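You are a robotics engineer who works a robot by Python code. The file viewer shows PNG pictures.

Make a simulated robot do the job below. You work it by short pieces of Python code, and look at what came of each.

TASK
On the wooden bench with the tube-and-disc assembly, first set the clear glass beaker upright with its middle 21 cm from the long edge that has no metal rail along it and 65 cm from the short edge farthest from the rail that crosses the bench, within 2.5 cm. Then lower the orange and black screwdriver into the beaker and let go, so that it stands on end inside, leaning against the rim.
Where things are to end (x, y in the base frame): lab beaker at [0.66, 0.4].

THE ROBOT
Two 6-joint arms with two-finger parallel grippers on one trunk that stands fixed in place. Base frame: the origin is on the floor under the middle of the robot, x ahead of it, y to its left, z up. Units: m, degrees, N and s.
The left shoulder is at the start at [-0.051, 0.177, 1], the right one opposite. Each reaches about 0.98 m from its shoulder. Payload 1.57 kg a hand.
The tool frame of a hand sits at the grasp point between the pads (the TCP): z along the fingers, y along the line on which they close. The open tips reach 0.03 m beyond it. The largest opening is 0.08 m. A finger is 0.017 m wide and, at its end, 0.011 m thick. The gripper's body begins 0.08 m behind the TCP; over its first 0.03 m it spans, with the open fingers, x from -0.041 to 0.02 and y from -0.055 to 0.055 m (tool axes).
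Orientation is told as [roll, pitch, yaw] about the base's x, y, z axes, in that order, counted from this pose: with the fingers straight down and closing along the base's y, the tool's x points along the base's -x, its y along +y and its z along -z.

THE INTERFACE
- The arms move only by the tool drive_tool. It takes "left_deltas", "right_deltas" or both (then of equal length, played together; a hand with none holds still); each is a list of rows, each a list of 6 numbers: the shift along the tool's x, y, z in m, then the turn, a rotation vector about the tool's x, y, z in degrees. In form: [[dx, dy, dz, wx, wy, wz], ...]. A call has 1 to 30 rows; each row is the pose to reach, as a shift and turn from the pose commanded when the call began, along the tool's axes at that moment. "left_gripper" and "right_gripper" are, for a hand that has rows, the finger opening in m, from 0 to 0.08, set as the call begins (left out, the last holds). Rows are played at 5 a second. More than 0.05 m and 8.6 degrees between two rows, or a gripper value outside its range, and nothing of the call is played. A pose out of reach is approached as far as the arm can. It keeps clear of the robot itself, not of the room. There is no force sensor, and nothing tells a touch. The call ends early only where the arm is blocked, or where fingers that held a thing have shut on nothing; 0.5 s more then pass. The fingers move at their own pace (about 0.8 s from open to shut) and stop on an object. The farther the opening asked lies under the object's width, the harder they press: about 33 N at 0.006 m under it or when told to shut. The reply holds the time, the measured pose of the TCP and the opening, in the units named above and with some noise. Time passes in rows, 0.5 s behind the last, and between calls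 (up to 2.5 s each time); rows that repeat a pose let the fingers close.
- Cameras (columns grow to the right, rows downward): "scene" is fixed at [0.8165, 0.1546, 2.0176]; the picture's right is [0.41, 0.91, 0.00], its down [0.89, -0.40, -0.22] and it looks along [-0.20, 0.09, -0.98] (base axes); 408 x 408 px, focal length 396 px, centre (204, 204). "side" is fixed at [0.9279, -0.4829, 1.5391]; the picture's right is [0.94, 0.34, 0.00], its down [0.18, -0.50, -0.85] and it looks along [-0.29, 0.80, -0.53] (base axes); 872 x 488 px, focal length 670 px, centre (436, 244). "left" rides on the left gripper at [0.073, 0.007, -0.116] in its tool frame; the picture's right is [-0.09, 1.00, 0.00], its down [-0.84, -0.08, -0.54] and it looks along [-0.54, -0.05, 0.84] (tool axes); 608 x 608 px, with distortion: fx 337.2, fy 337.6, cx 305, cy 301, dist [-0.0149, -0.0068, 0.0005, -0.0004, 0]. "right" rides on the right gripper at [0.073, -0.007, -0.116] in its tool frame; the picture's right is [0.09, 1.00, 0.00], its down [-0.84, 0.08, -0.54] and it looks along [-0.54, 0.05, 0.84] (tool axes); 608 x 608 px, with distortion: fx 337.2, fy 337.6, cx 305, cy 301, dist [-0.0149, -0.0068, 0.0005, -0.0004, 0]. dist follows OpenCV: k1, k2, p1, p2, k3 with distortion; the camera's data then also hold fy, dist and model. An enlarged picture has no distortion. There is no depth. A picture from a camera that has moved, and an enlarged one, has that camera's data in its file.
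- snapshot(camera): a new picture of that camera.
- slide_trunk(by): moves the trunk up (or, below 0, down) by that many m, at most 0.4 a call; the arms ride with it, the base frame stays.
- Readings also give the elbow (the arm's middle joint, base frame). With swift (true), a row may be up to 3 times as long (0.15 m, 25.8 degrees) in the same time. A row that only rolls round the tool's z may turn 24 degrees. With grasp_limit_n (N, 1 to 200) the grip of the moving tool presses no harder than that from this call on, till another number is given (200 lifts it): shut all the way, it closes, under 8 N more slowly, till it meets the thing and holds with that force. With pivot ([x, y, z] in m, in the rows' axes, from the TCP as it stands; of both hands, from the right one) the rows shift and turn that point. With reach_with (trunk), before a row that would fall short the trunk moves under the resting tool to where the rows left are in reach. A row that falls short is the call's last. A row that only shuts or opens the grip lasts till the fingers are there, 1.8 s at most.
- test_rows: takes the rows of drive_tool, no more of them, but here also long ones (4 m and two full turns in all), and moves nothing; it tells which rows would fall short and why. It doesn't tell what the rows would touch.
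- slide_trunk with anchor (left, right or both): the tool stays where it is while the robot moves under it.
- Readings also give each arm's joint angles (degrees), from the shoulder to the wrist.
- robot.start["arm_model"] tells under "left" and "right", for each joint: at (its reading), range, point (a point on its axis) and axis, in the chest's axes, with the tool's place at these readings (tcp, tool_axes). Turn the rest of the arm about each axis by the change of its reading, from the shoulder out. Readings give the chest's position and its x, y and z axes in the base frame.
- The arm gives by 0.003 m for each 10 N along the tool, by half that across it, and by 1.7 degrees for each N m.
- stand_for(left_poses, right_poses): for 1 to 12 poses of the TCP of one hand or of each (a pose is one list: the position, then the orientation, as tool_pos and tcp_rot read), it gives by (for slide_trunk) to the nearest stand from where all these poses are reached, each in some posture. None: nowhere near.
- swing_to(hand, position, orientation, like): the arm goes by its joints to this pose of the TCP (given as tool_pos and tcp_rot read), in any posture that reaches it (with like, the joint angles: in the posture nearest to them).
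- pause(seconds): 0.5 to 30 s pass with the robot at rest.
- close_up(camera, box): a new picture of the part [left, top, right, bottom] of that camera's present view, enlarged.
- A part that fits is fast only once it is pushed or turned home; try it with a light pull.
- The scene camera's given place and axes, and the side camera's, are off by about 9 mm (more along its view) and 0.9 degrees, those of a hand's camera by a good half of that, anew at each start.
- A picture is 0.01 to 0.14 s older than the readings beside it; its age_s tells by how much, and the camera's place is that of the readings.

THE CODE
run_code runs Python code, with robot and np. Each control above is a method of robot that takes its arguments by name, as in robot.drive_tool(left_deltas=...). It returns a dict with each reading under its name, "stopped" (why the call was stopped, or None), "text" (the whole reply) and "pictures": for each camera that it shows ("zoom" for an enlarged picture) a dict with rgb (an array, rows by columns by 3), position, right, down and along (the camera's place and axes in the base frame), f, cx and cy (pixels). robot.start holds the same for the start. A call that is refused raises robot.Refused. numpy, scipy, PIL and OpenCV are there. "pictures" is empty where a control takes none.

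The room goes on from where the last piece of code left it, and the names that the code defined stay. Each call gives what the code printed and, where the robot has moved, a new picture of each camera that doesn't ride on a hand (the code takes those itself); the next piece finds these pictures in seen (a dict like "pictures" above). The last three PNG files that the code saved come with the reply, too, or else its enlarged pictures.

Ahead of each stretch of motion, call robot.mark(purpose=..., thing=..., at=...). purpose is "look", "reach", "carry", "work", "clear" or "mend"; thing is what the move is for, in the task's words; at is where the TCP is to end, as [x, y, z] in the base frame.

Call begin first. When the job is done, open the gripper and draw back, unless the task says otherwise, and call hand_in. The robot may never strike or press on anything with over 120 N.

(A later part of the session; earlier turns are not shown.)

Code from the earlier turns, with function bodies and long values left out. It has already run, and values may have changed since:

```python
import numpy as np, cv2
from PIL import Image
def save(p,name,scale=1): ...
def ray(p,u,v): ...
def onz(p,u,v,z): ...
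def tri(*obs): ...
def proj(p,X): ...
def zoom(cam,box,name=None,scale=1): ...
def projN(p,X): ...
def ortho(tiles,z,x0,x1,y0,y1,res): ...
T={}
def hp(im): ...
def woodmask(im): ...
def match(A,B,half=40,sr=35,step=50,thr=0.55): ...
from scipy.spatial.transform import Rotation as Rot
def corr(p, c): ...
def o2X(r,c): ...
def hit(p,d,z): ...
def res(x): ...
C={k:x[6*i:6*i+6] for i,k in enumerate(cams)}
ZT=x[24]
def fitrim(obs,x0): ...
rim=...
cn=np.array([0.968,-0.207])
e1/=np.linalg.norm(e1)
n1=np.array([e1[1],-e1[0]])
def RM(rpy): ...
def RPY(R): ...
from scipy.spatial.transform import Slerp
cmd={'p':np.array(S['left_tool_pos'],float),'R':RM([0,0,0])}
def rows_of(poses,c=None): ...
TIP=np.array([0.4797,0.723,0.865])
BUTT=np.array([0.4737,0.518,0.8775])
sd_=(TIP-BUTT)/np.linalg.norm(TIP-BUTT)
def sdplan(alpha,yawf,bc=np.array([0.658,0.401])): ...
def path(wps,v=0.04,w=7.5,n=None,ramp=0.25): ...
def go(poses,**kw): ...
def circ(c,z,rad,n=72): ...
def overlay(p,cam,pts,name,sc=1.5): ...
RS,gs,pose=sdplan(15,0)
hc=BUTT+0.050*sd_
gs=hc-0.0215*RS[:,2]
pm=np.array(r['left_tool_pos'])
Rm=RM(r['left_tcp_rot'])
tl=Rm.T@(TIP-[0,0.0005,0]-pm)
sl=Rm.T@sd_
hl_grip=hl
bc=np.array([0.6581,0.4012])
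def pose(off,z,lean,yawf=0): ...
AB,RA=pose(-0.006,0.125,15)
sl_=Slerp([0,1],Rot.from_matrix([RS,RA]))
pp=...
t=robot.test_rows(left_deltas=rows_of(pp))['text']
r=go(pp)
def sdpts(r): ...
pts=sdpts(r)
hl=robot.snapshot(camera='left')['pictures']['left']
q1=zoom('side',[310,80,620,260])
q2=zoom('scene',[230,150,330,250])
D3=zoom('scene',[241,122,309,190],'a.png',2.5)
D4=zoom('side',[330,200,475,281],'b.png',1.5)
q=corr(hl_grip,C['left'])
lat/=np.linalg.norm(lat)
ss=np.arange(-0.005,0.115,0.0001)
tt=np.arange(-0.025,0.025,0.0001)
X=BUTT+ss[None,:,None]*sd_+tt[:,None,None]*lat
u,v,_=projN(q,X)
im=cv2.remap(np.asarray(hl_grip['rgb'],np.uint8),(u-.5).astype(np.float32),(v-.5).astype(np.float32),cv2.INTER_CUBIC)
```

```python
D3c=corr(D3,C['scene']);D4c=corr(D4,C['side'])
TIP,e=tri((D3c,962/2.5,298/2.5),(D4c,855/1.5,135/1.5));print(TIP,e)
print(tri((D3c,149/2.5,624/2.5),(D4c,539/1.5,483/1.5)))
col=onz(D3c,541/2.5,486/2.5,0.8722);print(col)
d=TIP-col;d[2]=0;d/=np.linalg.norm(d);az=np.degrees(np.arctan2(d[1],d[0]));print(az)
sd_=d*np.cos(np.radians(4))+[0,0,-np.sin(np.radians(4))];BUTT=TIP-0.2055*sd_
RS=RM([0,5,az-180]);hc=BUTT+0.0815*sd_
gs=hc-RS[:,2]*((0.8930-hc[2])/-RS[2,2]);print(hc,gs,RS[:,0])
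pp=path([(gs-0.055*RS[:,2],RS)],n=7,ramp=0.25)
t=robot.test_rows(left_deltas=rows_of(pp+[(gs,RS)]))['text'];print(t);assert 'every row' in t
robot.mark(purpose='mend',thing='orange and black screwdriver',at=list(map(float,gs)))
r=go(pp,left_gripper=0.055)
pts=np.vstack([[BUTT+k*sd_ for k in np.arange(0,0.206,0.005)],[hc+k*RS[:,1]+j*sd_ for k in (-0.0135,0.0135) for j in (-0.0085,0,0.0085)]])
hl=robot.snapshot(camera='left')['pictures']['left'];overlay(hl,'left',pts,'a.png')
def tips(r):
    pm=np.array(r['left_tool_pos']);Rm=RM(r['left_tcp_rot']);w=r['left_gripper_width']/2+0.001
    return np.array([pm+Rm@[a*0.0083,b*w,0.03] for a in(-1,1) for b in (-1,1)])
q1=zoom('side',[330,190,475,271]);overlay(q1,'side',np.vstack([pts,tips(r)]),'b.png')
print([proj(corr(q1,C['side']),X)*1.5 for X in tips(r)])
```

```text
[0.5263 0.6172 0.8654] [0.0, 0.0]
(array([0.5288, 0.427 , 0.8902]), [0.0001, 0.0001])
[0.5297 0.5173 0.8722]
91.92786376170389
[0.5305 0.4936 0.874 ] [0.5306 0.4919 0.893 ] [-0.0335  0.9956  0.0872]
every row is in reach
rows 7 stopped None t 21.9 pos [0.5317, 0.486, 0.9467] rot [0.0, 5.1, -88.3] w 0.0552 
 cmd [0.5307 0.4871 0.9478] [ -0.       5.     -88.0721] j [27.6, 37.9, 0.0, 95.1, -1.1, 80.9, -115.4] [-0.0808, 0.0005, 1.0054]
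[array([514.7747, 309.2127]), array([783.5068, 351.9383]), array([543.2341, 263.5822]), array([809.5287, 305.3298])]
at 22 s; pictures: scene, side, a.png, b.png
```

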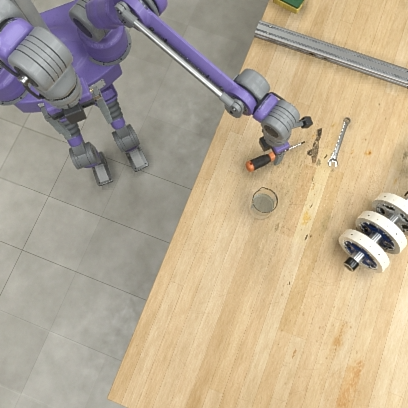

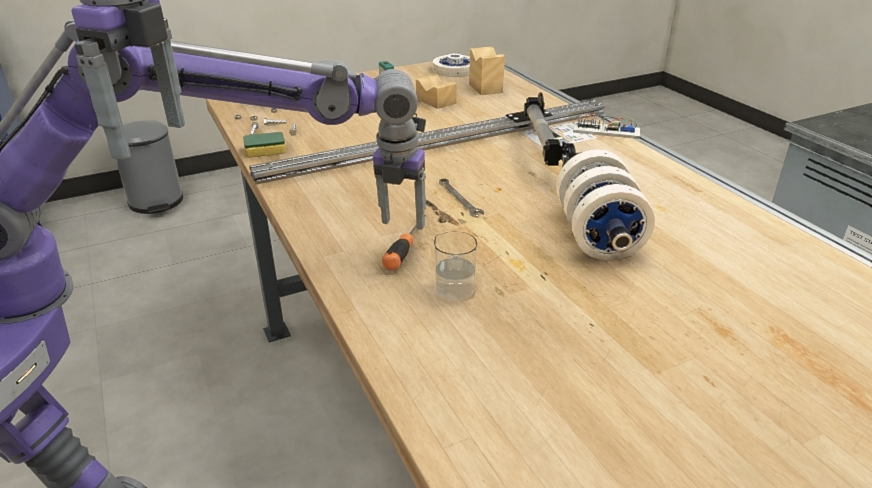

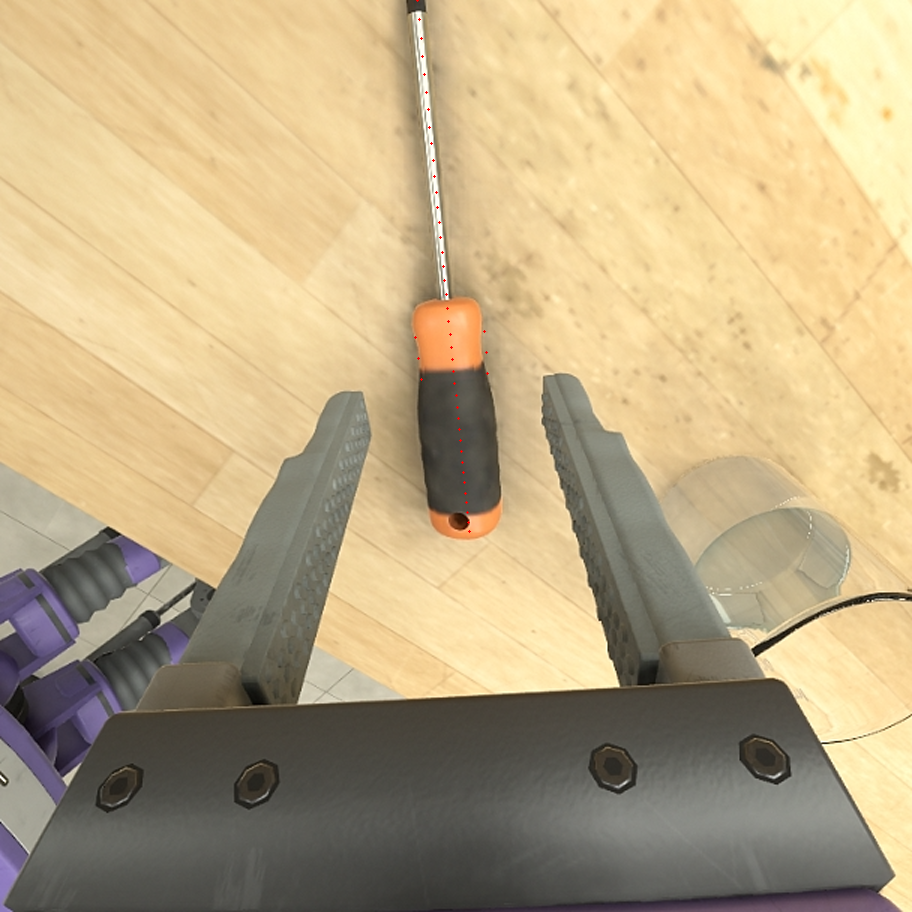

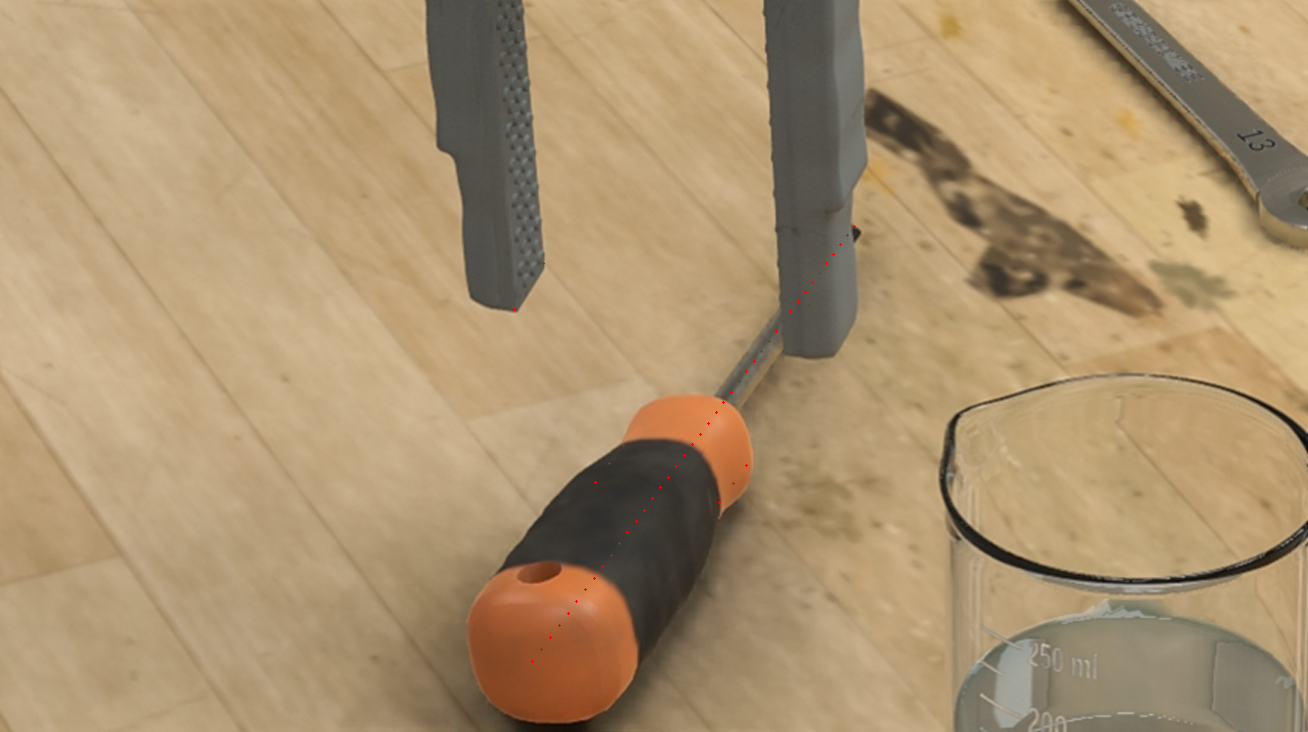

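```python
gs=gs+[-0.001,0.001,-0.0005]
r=go(path([(gs,RS)],n=4,ramp=0.4))
r=go([(gs,RS)],left_gripper=0.0,grasp_limit_n=200)
assert 0.02<r['left_gripper_width']<0.035
pm=np.array(r['left_tool_pos']);Rm=RM(r['left_tcp_rot'])
tl=Rm.T@(TIP-pm);sl=Rm.T@sd_;print(tl,sl)
hl_g2=robot.snapshot(camera='left')['pictures']['left'];overlay(hl_g2,'left',sdpts(r),'a.png')
robot.mark(purpose='carry',thing='orange and black screwdriver',at=list(map(float,pose(-0.027,0.006,25)[0])))
r=go(path([(gs+[0,0,0.045],RS)],n=5,ramp=0.4))
hl=robot.snapshot(camera='left')['pictures']['left'];overlay(hl,'left',sdpts(r),'b.png')
q1=zoom('side',[330,180,475,261]);overlay(q1,'side',np.vstack([sdpts(r),tips(r)]),'c.png')
```

```text
rows 4 stopped None t 23.0 pos [0.5302, 0.491, 0.8919] rot [0.0, 5.1, -88.2] w 0.0552 
 cmd [0.5296 0.4929 0.8925] [  0.       5.     -88.0721] j [27.8, 40.9, 0.0, 102.8, -1.0, 80.9, -115.5] [-0.0808, 0.0005, 1.0054]
rows 1 stopped None t 24.3 pos [0.5303, 0.4911, 0.8917] rot [0.0, 5.1, -88.2] w 0.0266 
 cmd [0.5296 0.4929 0.8925] [  0.       5.     -88.0721] j [27.8, 41.0, 0.0, 102.8, -1.0, 80.9, -115.5] [-0.0808, 0.0005, 1.0054]
[ 0.1233 -0.      0.0374] [ 0.9874 -0.0022  0.1582]
rows 5 stopped None t 25.6 pos [0.5295, 0.4929, 0.938] rot [0.0, 5.1, -88.2] w 0.0266 
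 cmd [0.5296 0.4929 0.9375] [  0.       5.     -88.0721] j [28.1, 38.5, 0.0, 96.2, -0.9, 80.9, -115.9] [-0.0807, 0.0005, 1.0054]
at 26 s; pictures: scene, side, a.png, b.png, c.png
```

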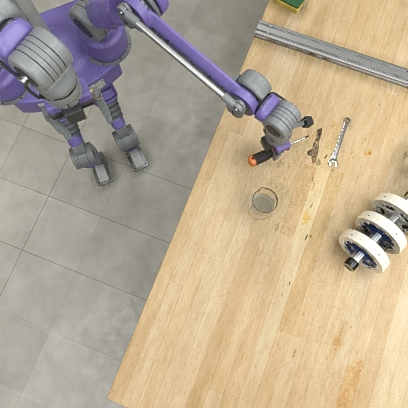

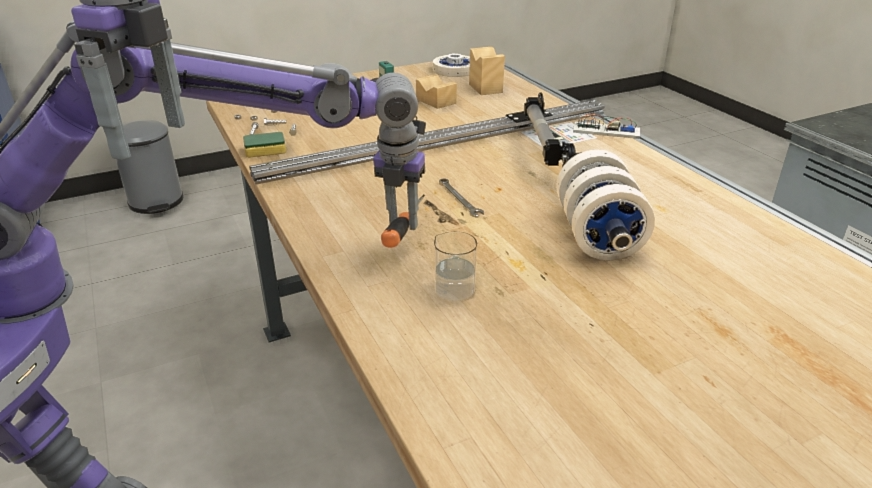

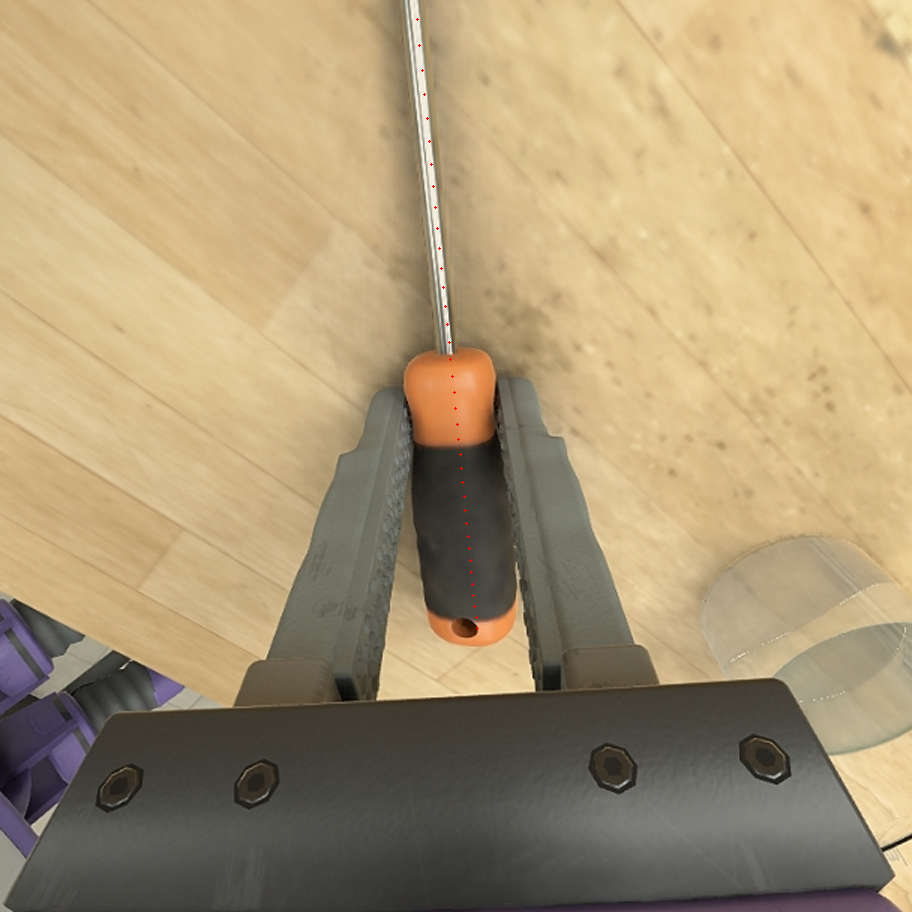

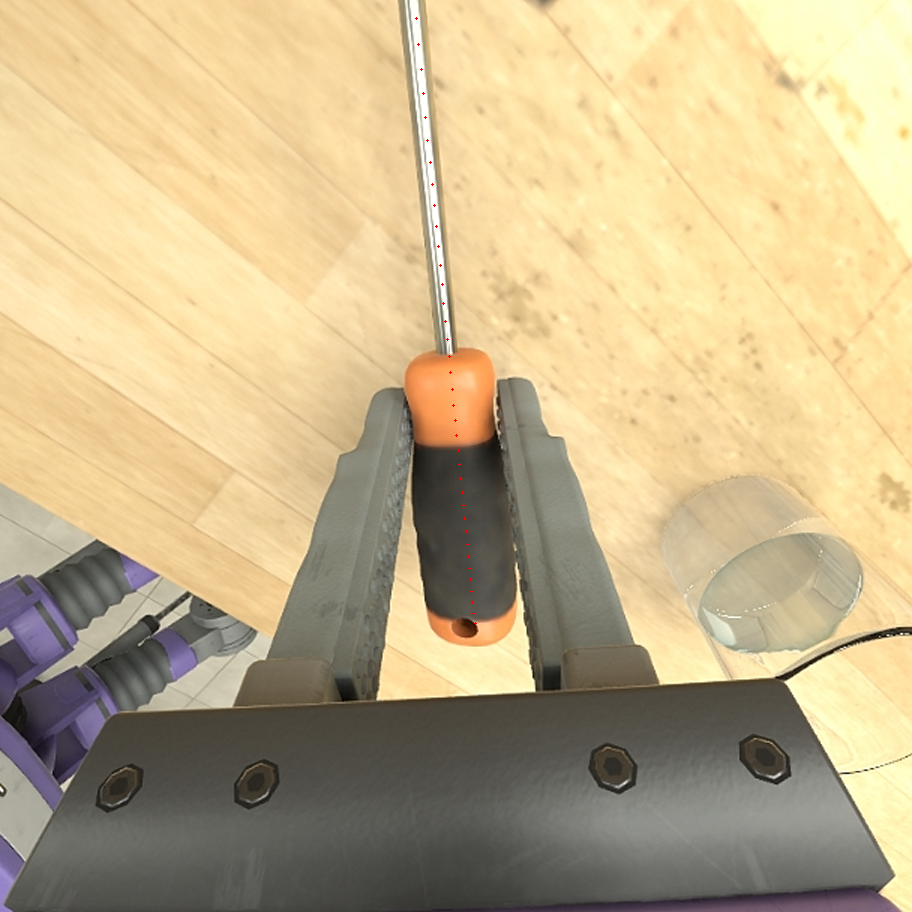

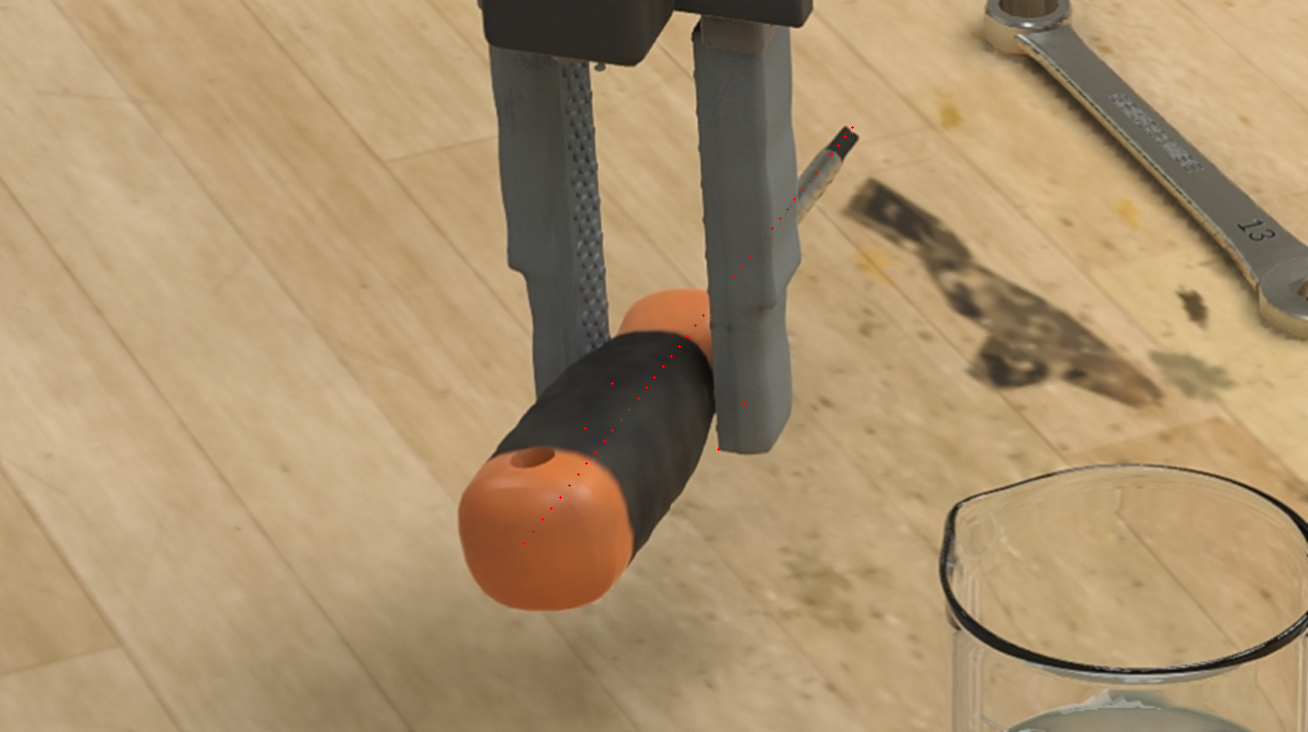

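```python
YF=6
AB,RA=pose(-0.008,0.118,19,YF)
sl_=Slerp([0,1],Rot.from_matrix([RS,RA]))
pp=path([(np.array([0.575,0.455,1.058]),sl_(0.55).as_matrix()),(AB,RA)],w=6.5,ramp=0.2)
def clear(p,R):
    X=np.array([p+R@(tl-k*sl) for k in np.arange(0,0.21,0.005)]);rad=np.where(np.arange(0,0.21,0.005)>0.099,0.018,0.003)
    dr=np.maximum(0,np.linalg.norm(X[:,:2]-bc,axis=1)-0.04);dz=np.maximum(0,X[:,2]-0.957)
    return (np.hypot(dr,dz)-rad).min(),X[:,2].min()
print(len(pp),np.array([clear(*a) for a in pp]).min(0),RPY(RA))
t=robot.test_rows(left_deltas=rows_of(pp+[pose(-0.015,0.06,20,YF),pose(-0.027,0.006,25,YF)]))['text'];print(t)
assert 'every row' in t and min(clear(*a)[0] for a in pp)>0.012
r=go(pp)
pts=sdpts(r)
hl=robot.snapshot(camera='left')['pictures']['left']
overlay(hl,'left',np.vstack([pts,circ(bc,rim[2],0.035)]),'a.png')
q1=zoom('side',[310,100,620,274]);overlay(q1,'side',pts,'b.png')
q2=zoom('scene',[230,150,330,250]);overlay(q2,'scene',pts,'c.png',2.5)
```

```text
22 [0.0154 0.9121] [  0.  -61.9   6. ]
every row is in reach
rows 22 stopped None t 30.3 pos [0.6753, 0.402, 1.103] rot [0.4, -61.9, 5.7] w 0.0266 
 cmd [0.6751 0.403  1.1034] [  0.  -61.9   6. ] j [22.3, 21.6, 0.0, 97.6, 37.4, 26.1, -39.8] [-0.0808, 0.0005, 1.0054]
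at 30 s; pictures: scene, side, a.png, b.png, c.png
```

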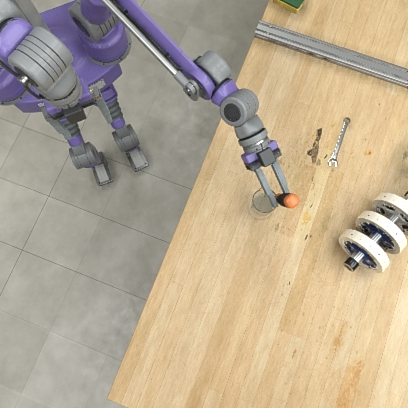

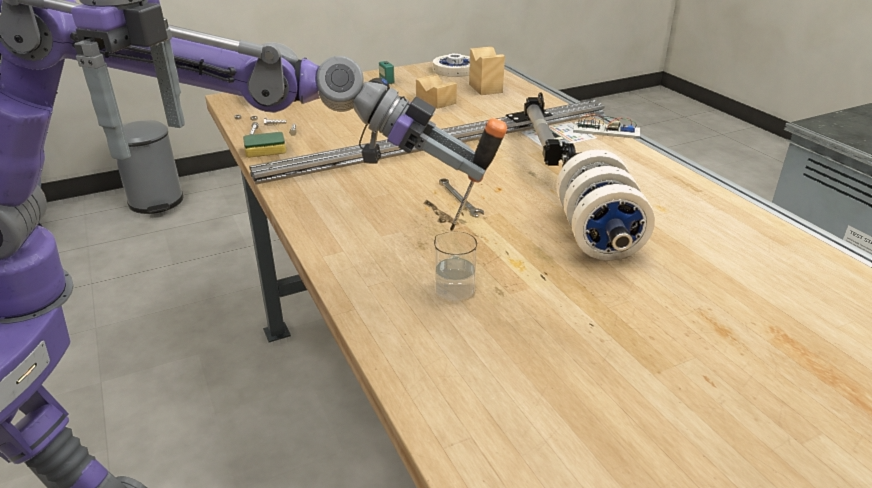

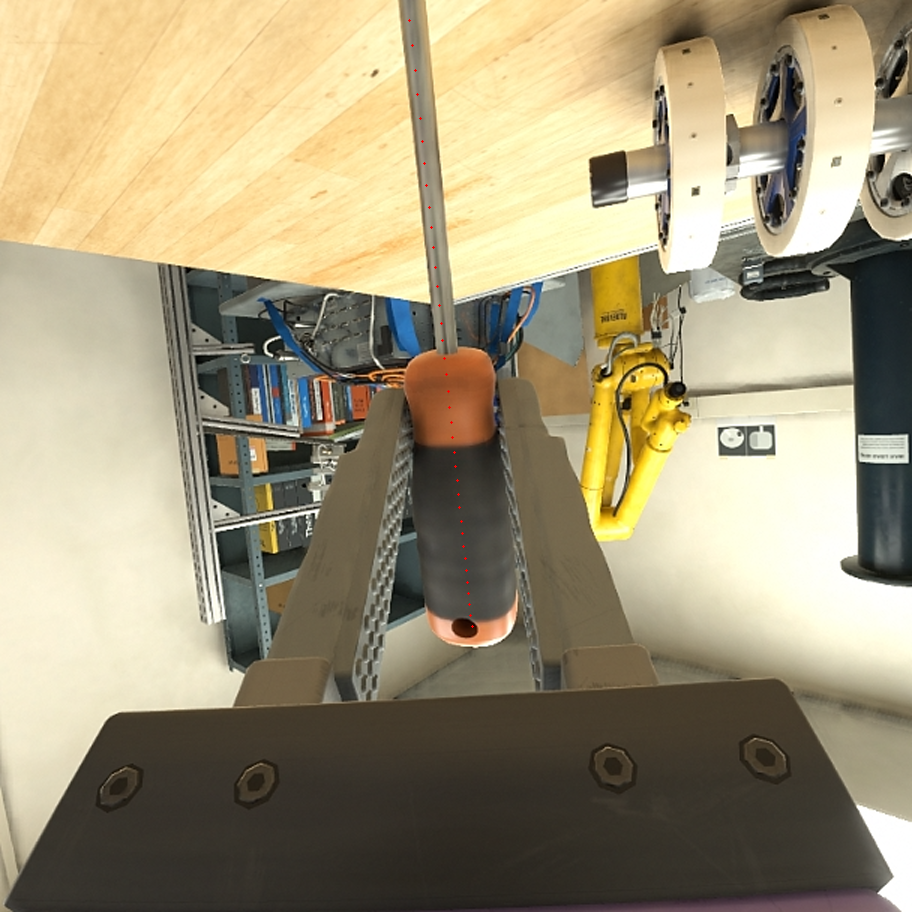

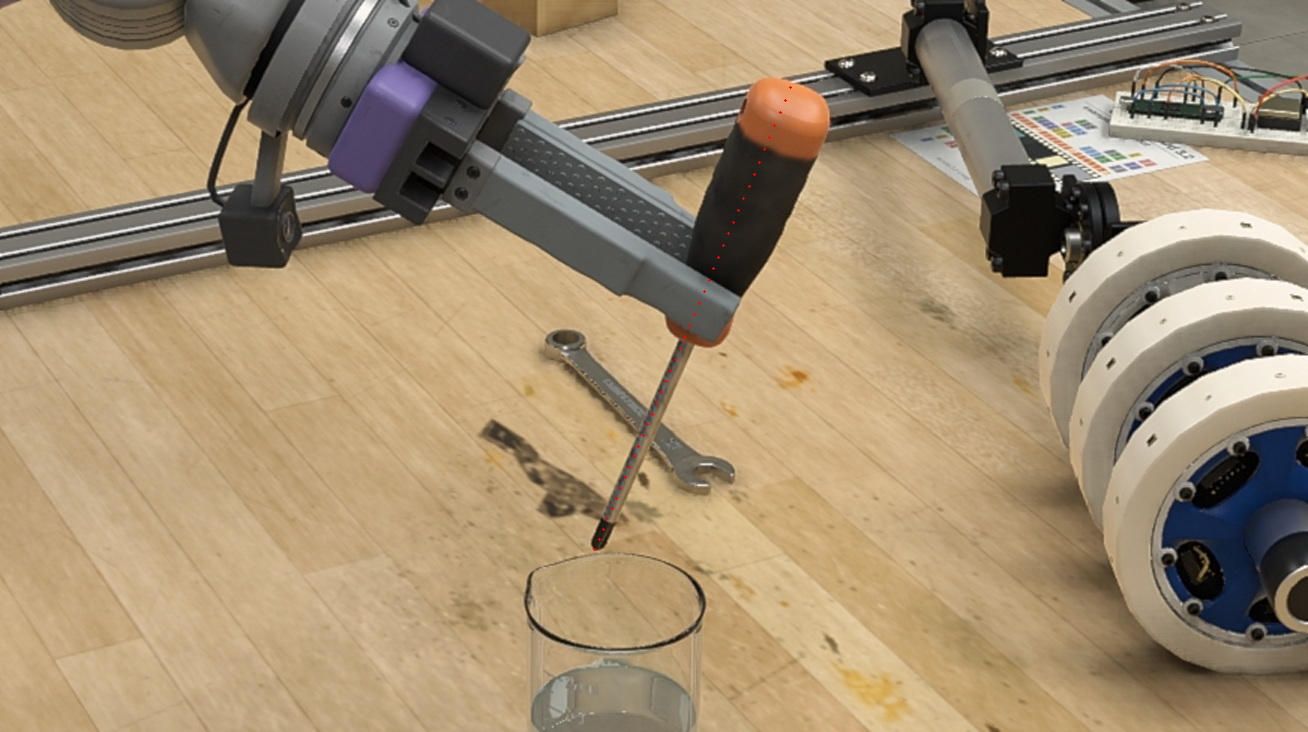

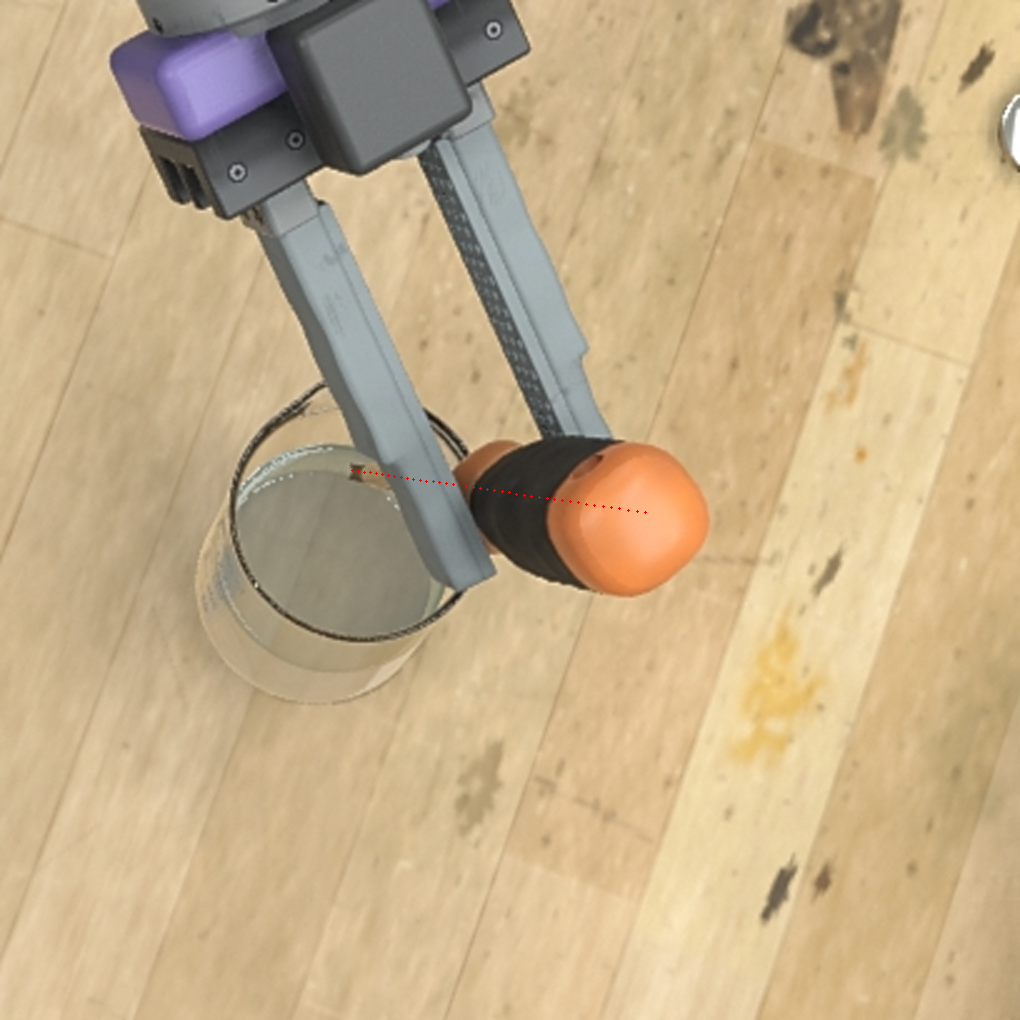

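```python
F,RF=pose(-0.027,0.0055,25,YF)
pp=path([pose(-0.016,0.055,20.5,YF),(F,RF)],n=10,ramp=0.4)
robot.mark(purpose='carry',thing='orange and black screwdriver',at=list(map(float,F)))
r=go(pp)
pts=sdpts(r);print(pts[0]-[bc[0],bc[1],ZT])
bp=np.vstack([circ(bc,rim[2],0.035),circ(bc,ZT,0.0345)])
hl=robot.snapshot(camera='left')['pictures']['left']
overlay(hl,'left',np.vstack([pts,bp]),'a.png')
q1=zoom('side',[340,175,590,315]);overlay(q1,'side',np.vstack([pts,bp]),'b.png')
q2=zoom('scene',[230,165,310,245]);overlay(q2,'scene',np.vstack([pts,bp]),'c.png',2.5)
```

```text
rows 10 stopped None t 32.6 pos [0.6689, 0.3998, 0.9888] rot [0.0, -55.9, 5.9] w 0.0266 
 cmd [0.6692 0.4024 0.9876] [  0.  -55.9   6. ] j [21.5, 28.4, 0.0, 111.7, 29.1, 30.5, -32.0] [-0.0808, 0.0005, 1.0054]
[-0.0272 -0.0053  0.0067]
at 33 s; pictures: scene, side, a.png, b.png, c.png
```

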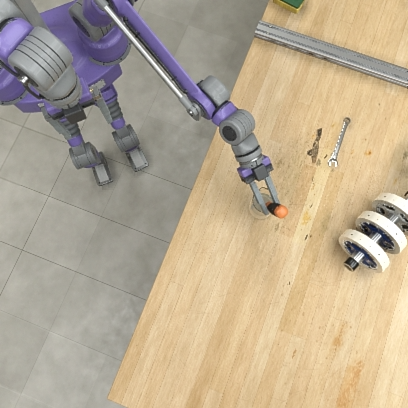

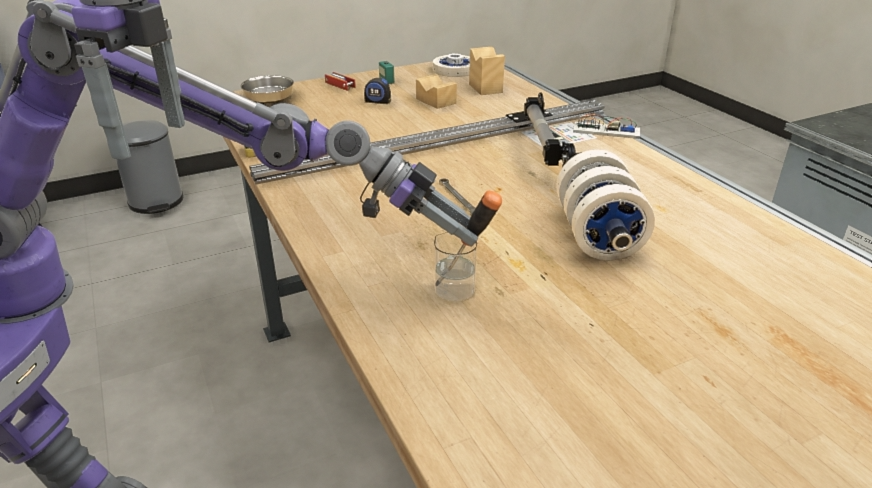

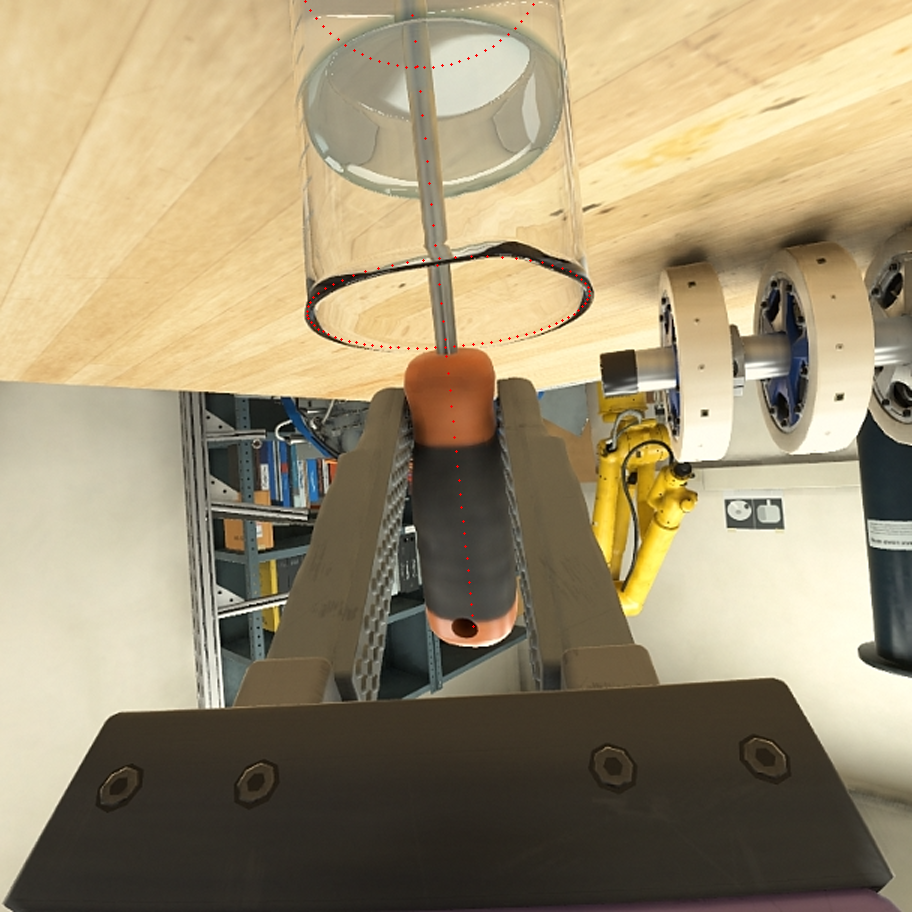

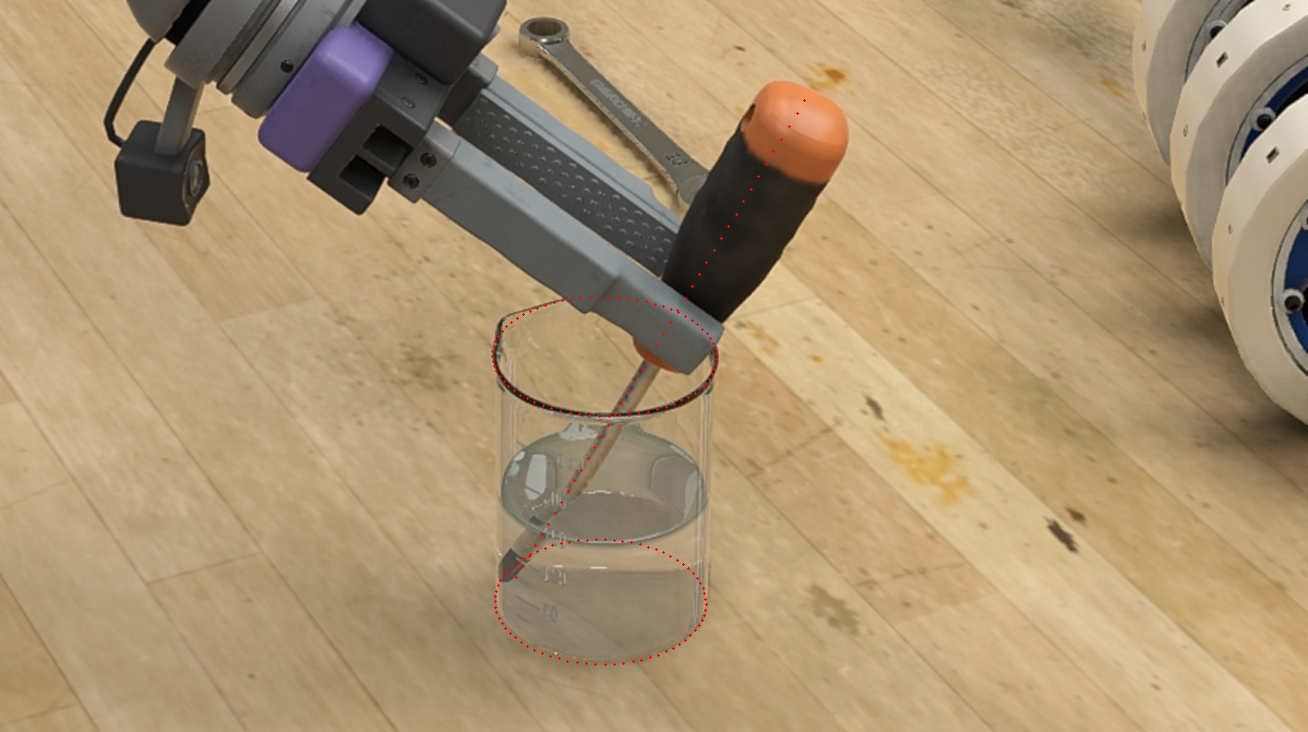

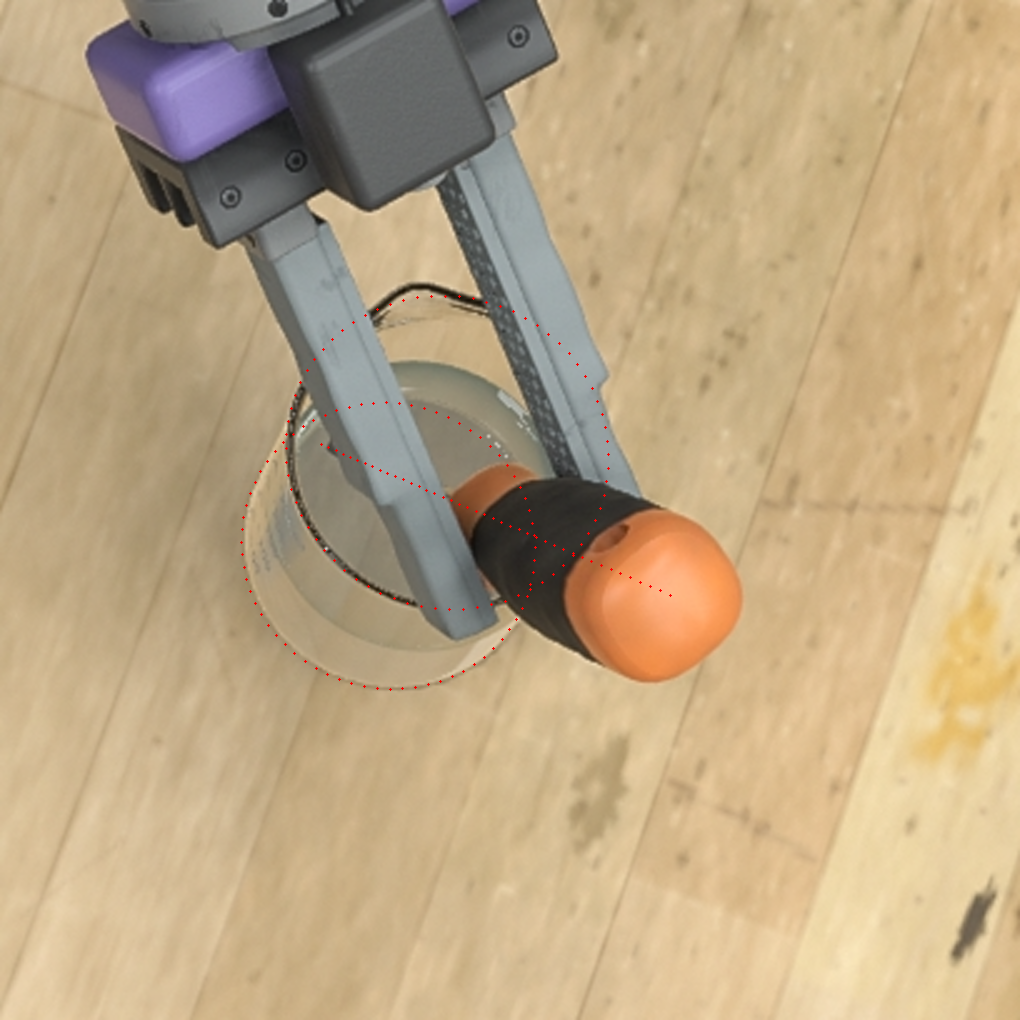

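```python
F2_=F+[-0.0005,0.001,-0.0035]
r=go([(F2_,RF)]);print(sdpts(r)[0]-[bc[0],bc[1],ZT])
pts=sdpts(r)
hl=robot.snapshot(camera='left')['pictures']['left'];overlay(hl,'left',np.vstack([pts,bp]),'c.png')
OUT=F2_-0.13*RF[:,2]+[0,0,0.03]
robot.mark(purpose='clear',thing='orange and black screwdriver',at=list(map(float,OUT)))
r=go([(F2_,RF)],left_gripper=0.08)
hl=robot.snapshot(camera='left')['pictures']['left']
overlay(hl,'left',np.vstack([pts,bp]),'a.png')
q1=zoom('side',[340,175,590,315]);overlay(q1,'side',np.vstack([pts,bp]),'b.png')
```

```text
rows 1 stopped None t 33.3 pos [0.669, 0.4008, 0.9863] rot [0.0, -55.9, 6.0] w 0.0266 
 cmd [0.6687 0.4034 0.9841] [  0.  -55.9   6. ] j [21.7, 28.6, 0.0, 112.2, 29.3, 30.7, -32.2] [-0.0809, 0.0004, 1.0054]
[-0.0271 -0.0044  0.0042]
rows 1 stopped None t 34.0 pos [0.6689, 0.4014, 0.9863] rot [-0.1, -55.8, 6.0] w 0.0799 
 cmd [0.6687 0.4034 0.9841] [  0.  -55.9   6. ] j [21.6, 28.7, 0.0, 112.2, 29.0, 30.7, -31.9] [-0.0809, 0.0005, 1.0054]
at 34 s; pictures: scene, side, c.png, a.png, b.png
```

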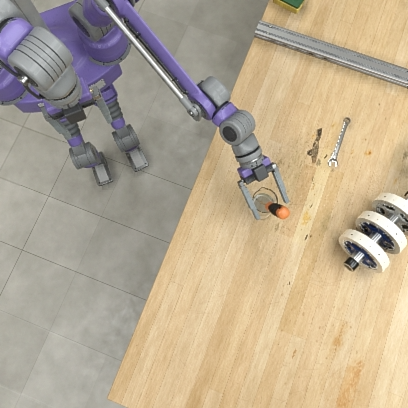

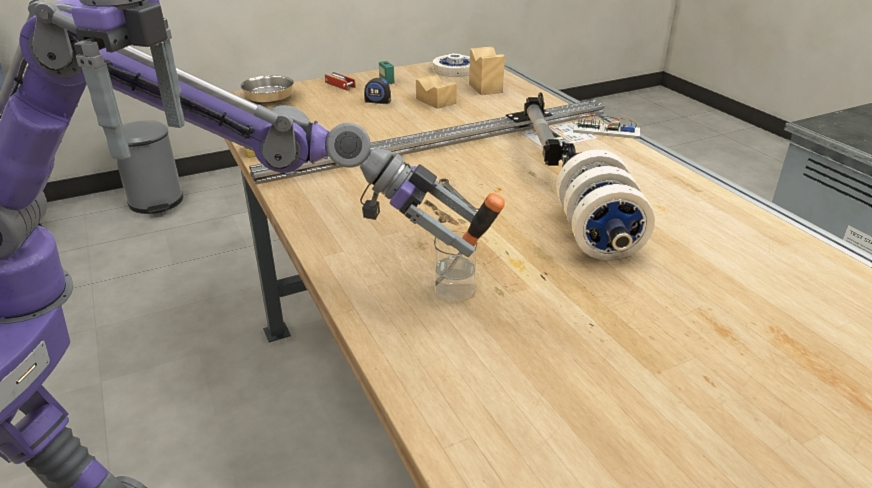

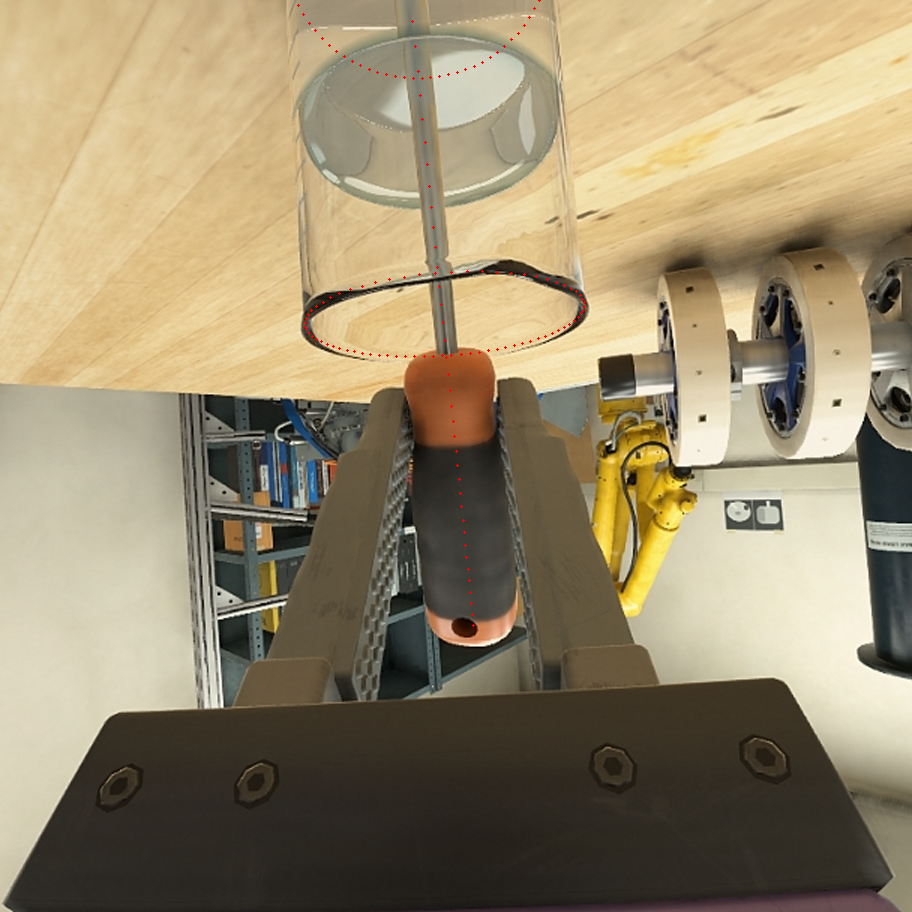

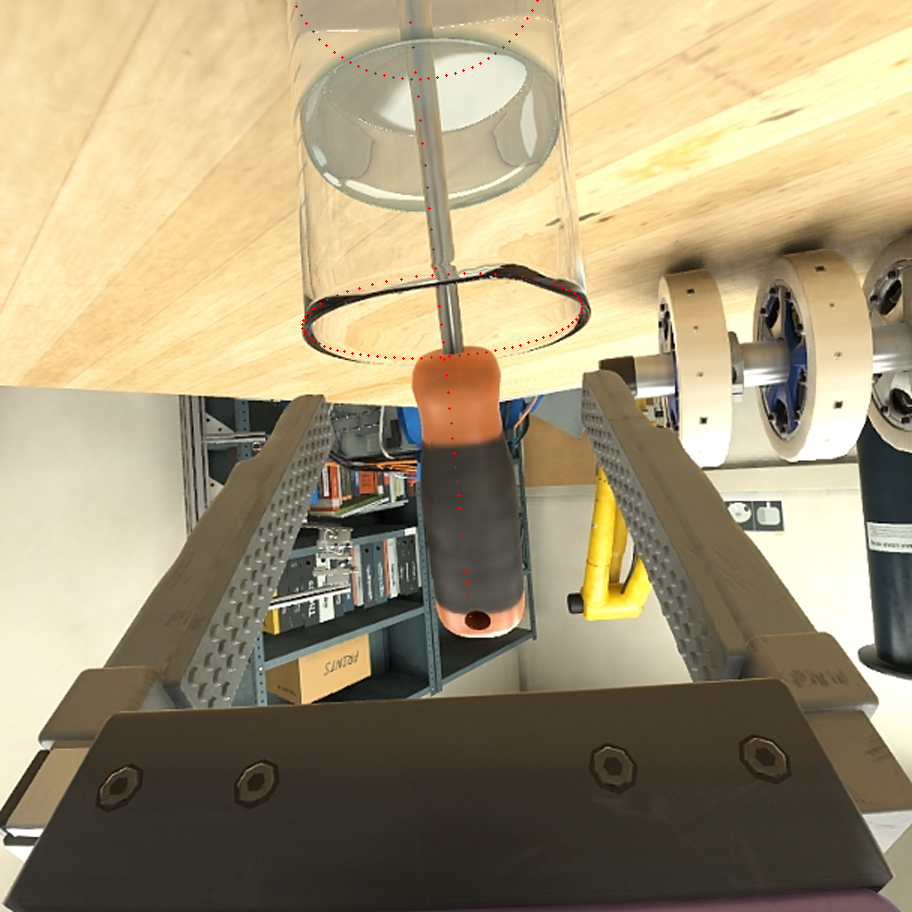

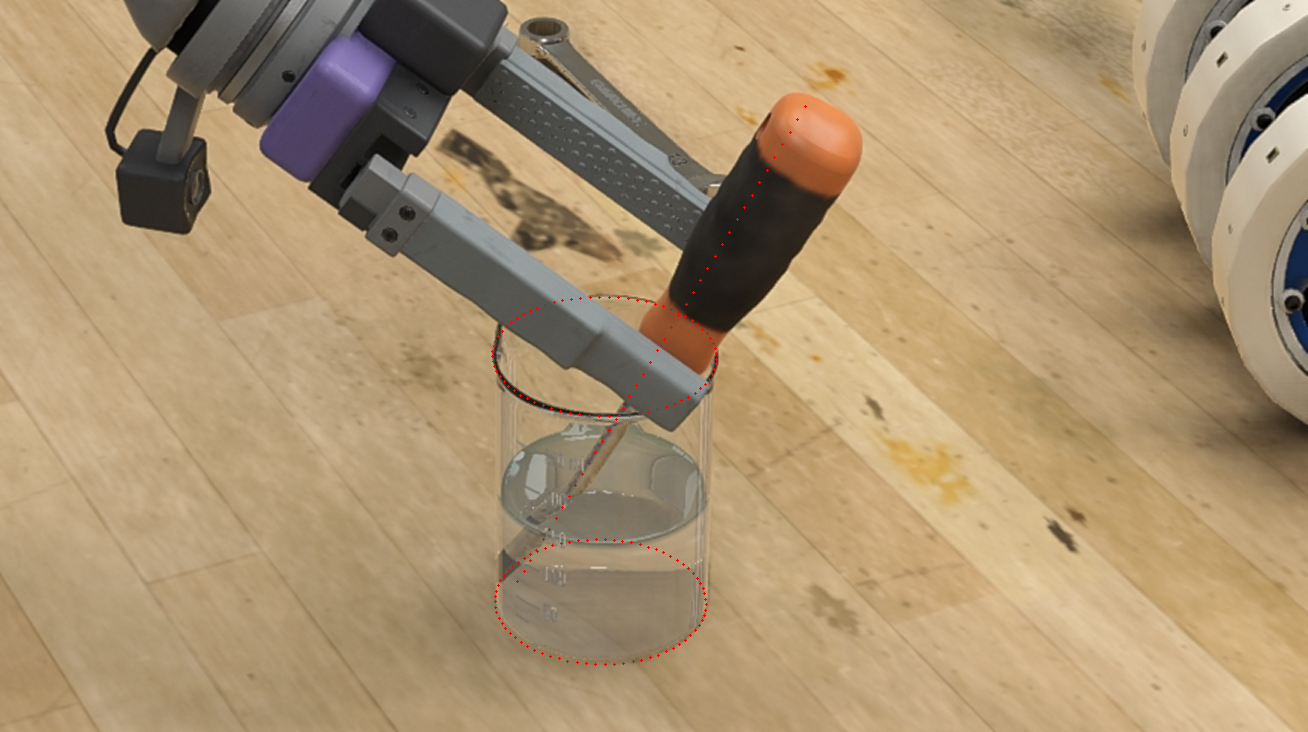

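```python
r=go(path([(OUT,RF)],n=5,ramp=0.3))
q1b=zoom('side',[340,175,590,315]);overlay(q1b,'side',np.vstack([pts,bp]),'a.png')
q2=zoom('scene',[230,165,310,245]);overlay(q2,'scene',bp,'b.png',2.5)
def orange(p):
    h=cv2.cvtColor(np.asarray(p['rgb'],np.uint8),cv2.COLOR_RGB2HSV);m=(h[...,0]<13)&(h[...,1]>150)&(h[...,2]>120);m[140:]=0;m[:,:480]=0;m[:,600:]=0
    return np.argwhere(m).mean(0)
print(orange(q1),orange(q1b))
v=bc-cn;print('from long edge',v@n1,'from short edge',v@e1)
hl=robot.snapshot(camera='left')['pictures']['left'];save(hl,'c.png',1.5)
```

```text
rows 5 stopped None t 35.4 pos [0.5613, 0.3893, 1.0895] rot [-0.1, -55.7, 6.0] w 0.0799 
 cmd [0.5616 0.3921 1.087 ] [  0.  -55.9   6. ] j [25.9, 5.8, 0.0, 103.2, 34.9, 33.0, -38.8] [-0.0809, 0.0005, 1.0054]
[ 98.2959 539.8295] [ 98.2965 539.8073]
from long edge 0.21053333765358853 from short edge 0.6493234661834115
at 35 s; pictures: scene, side, a.png, b.png, c.png
```

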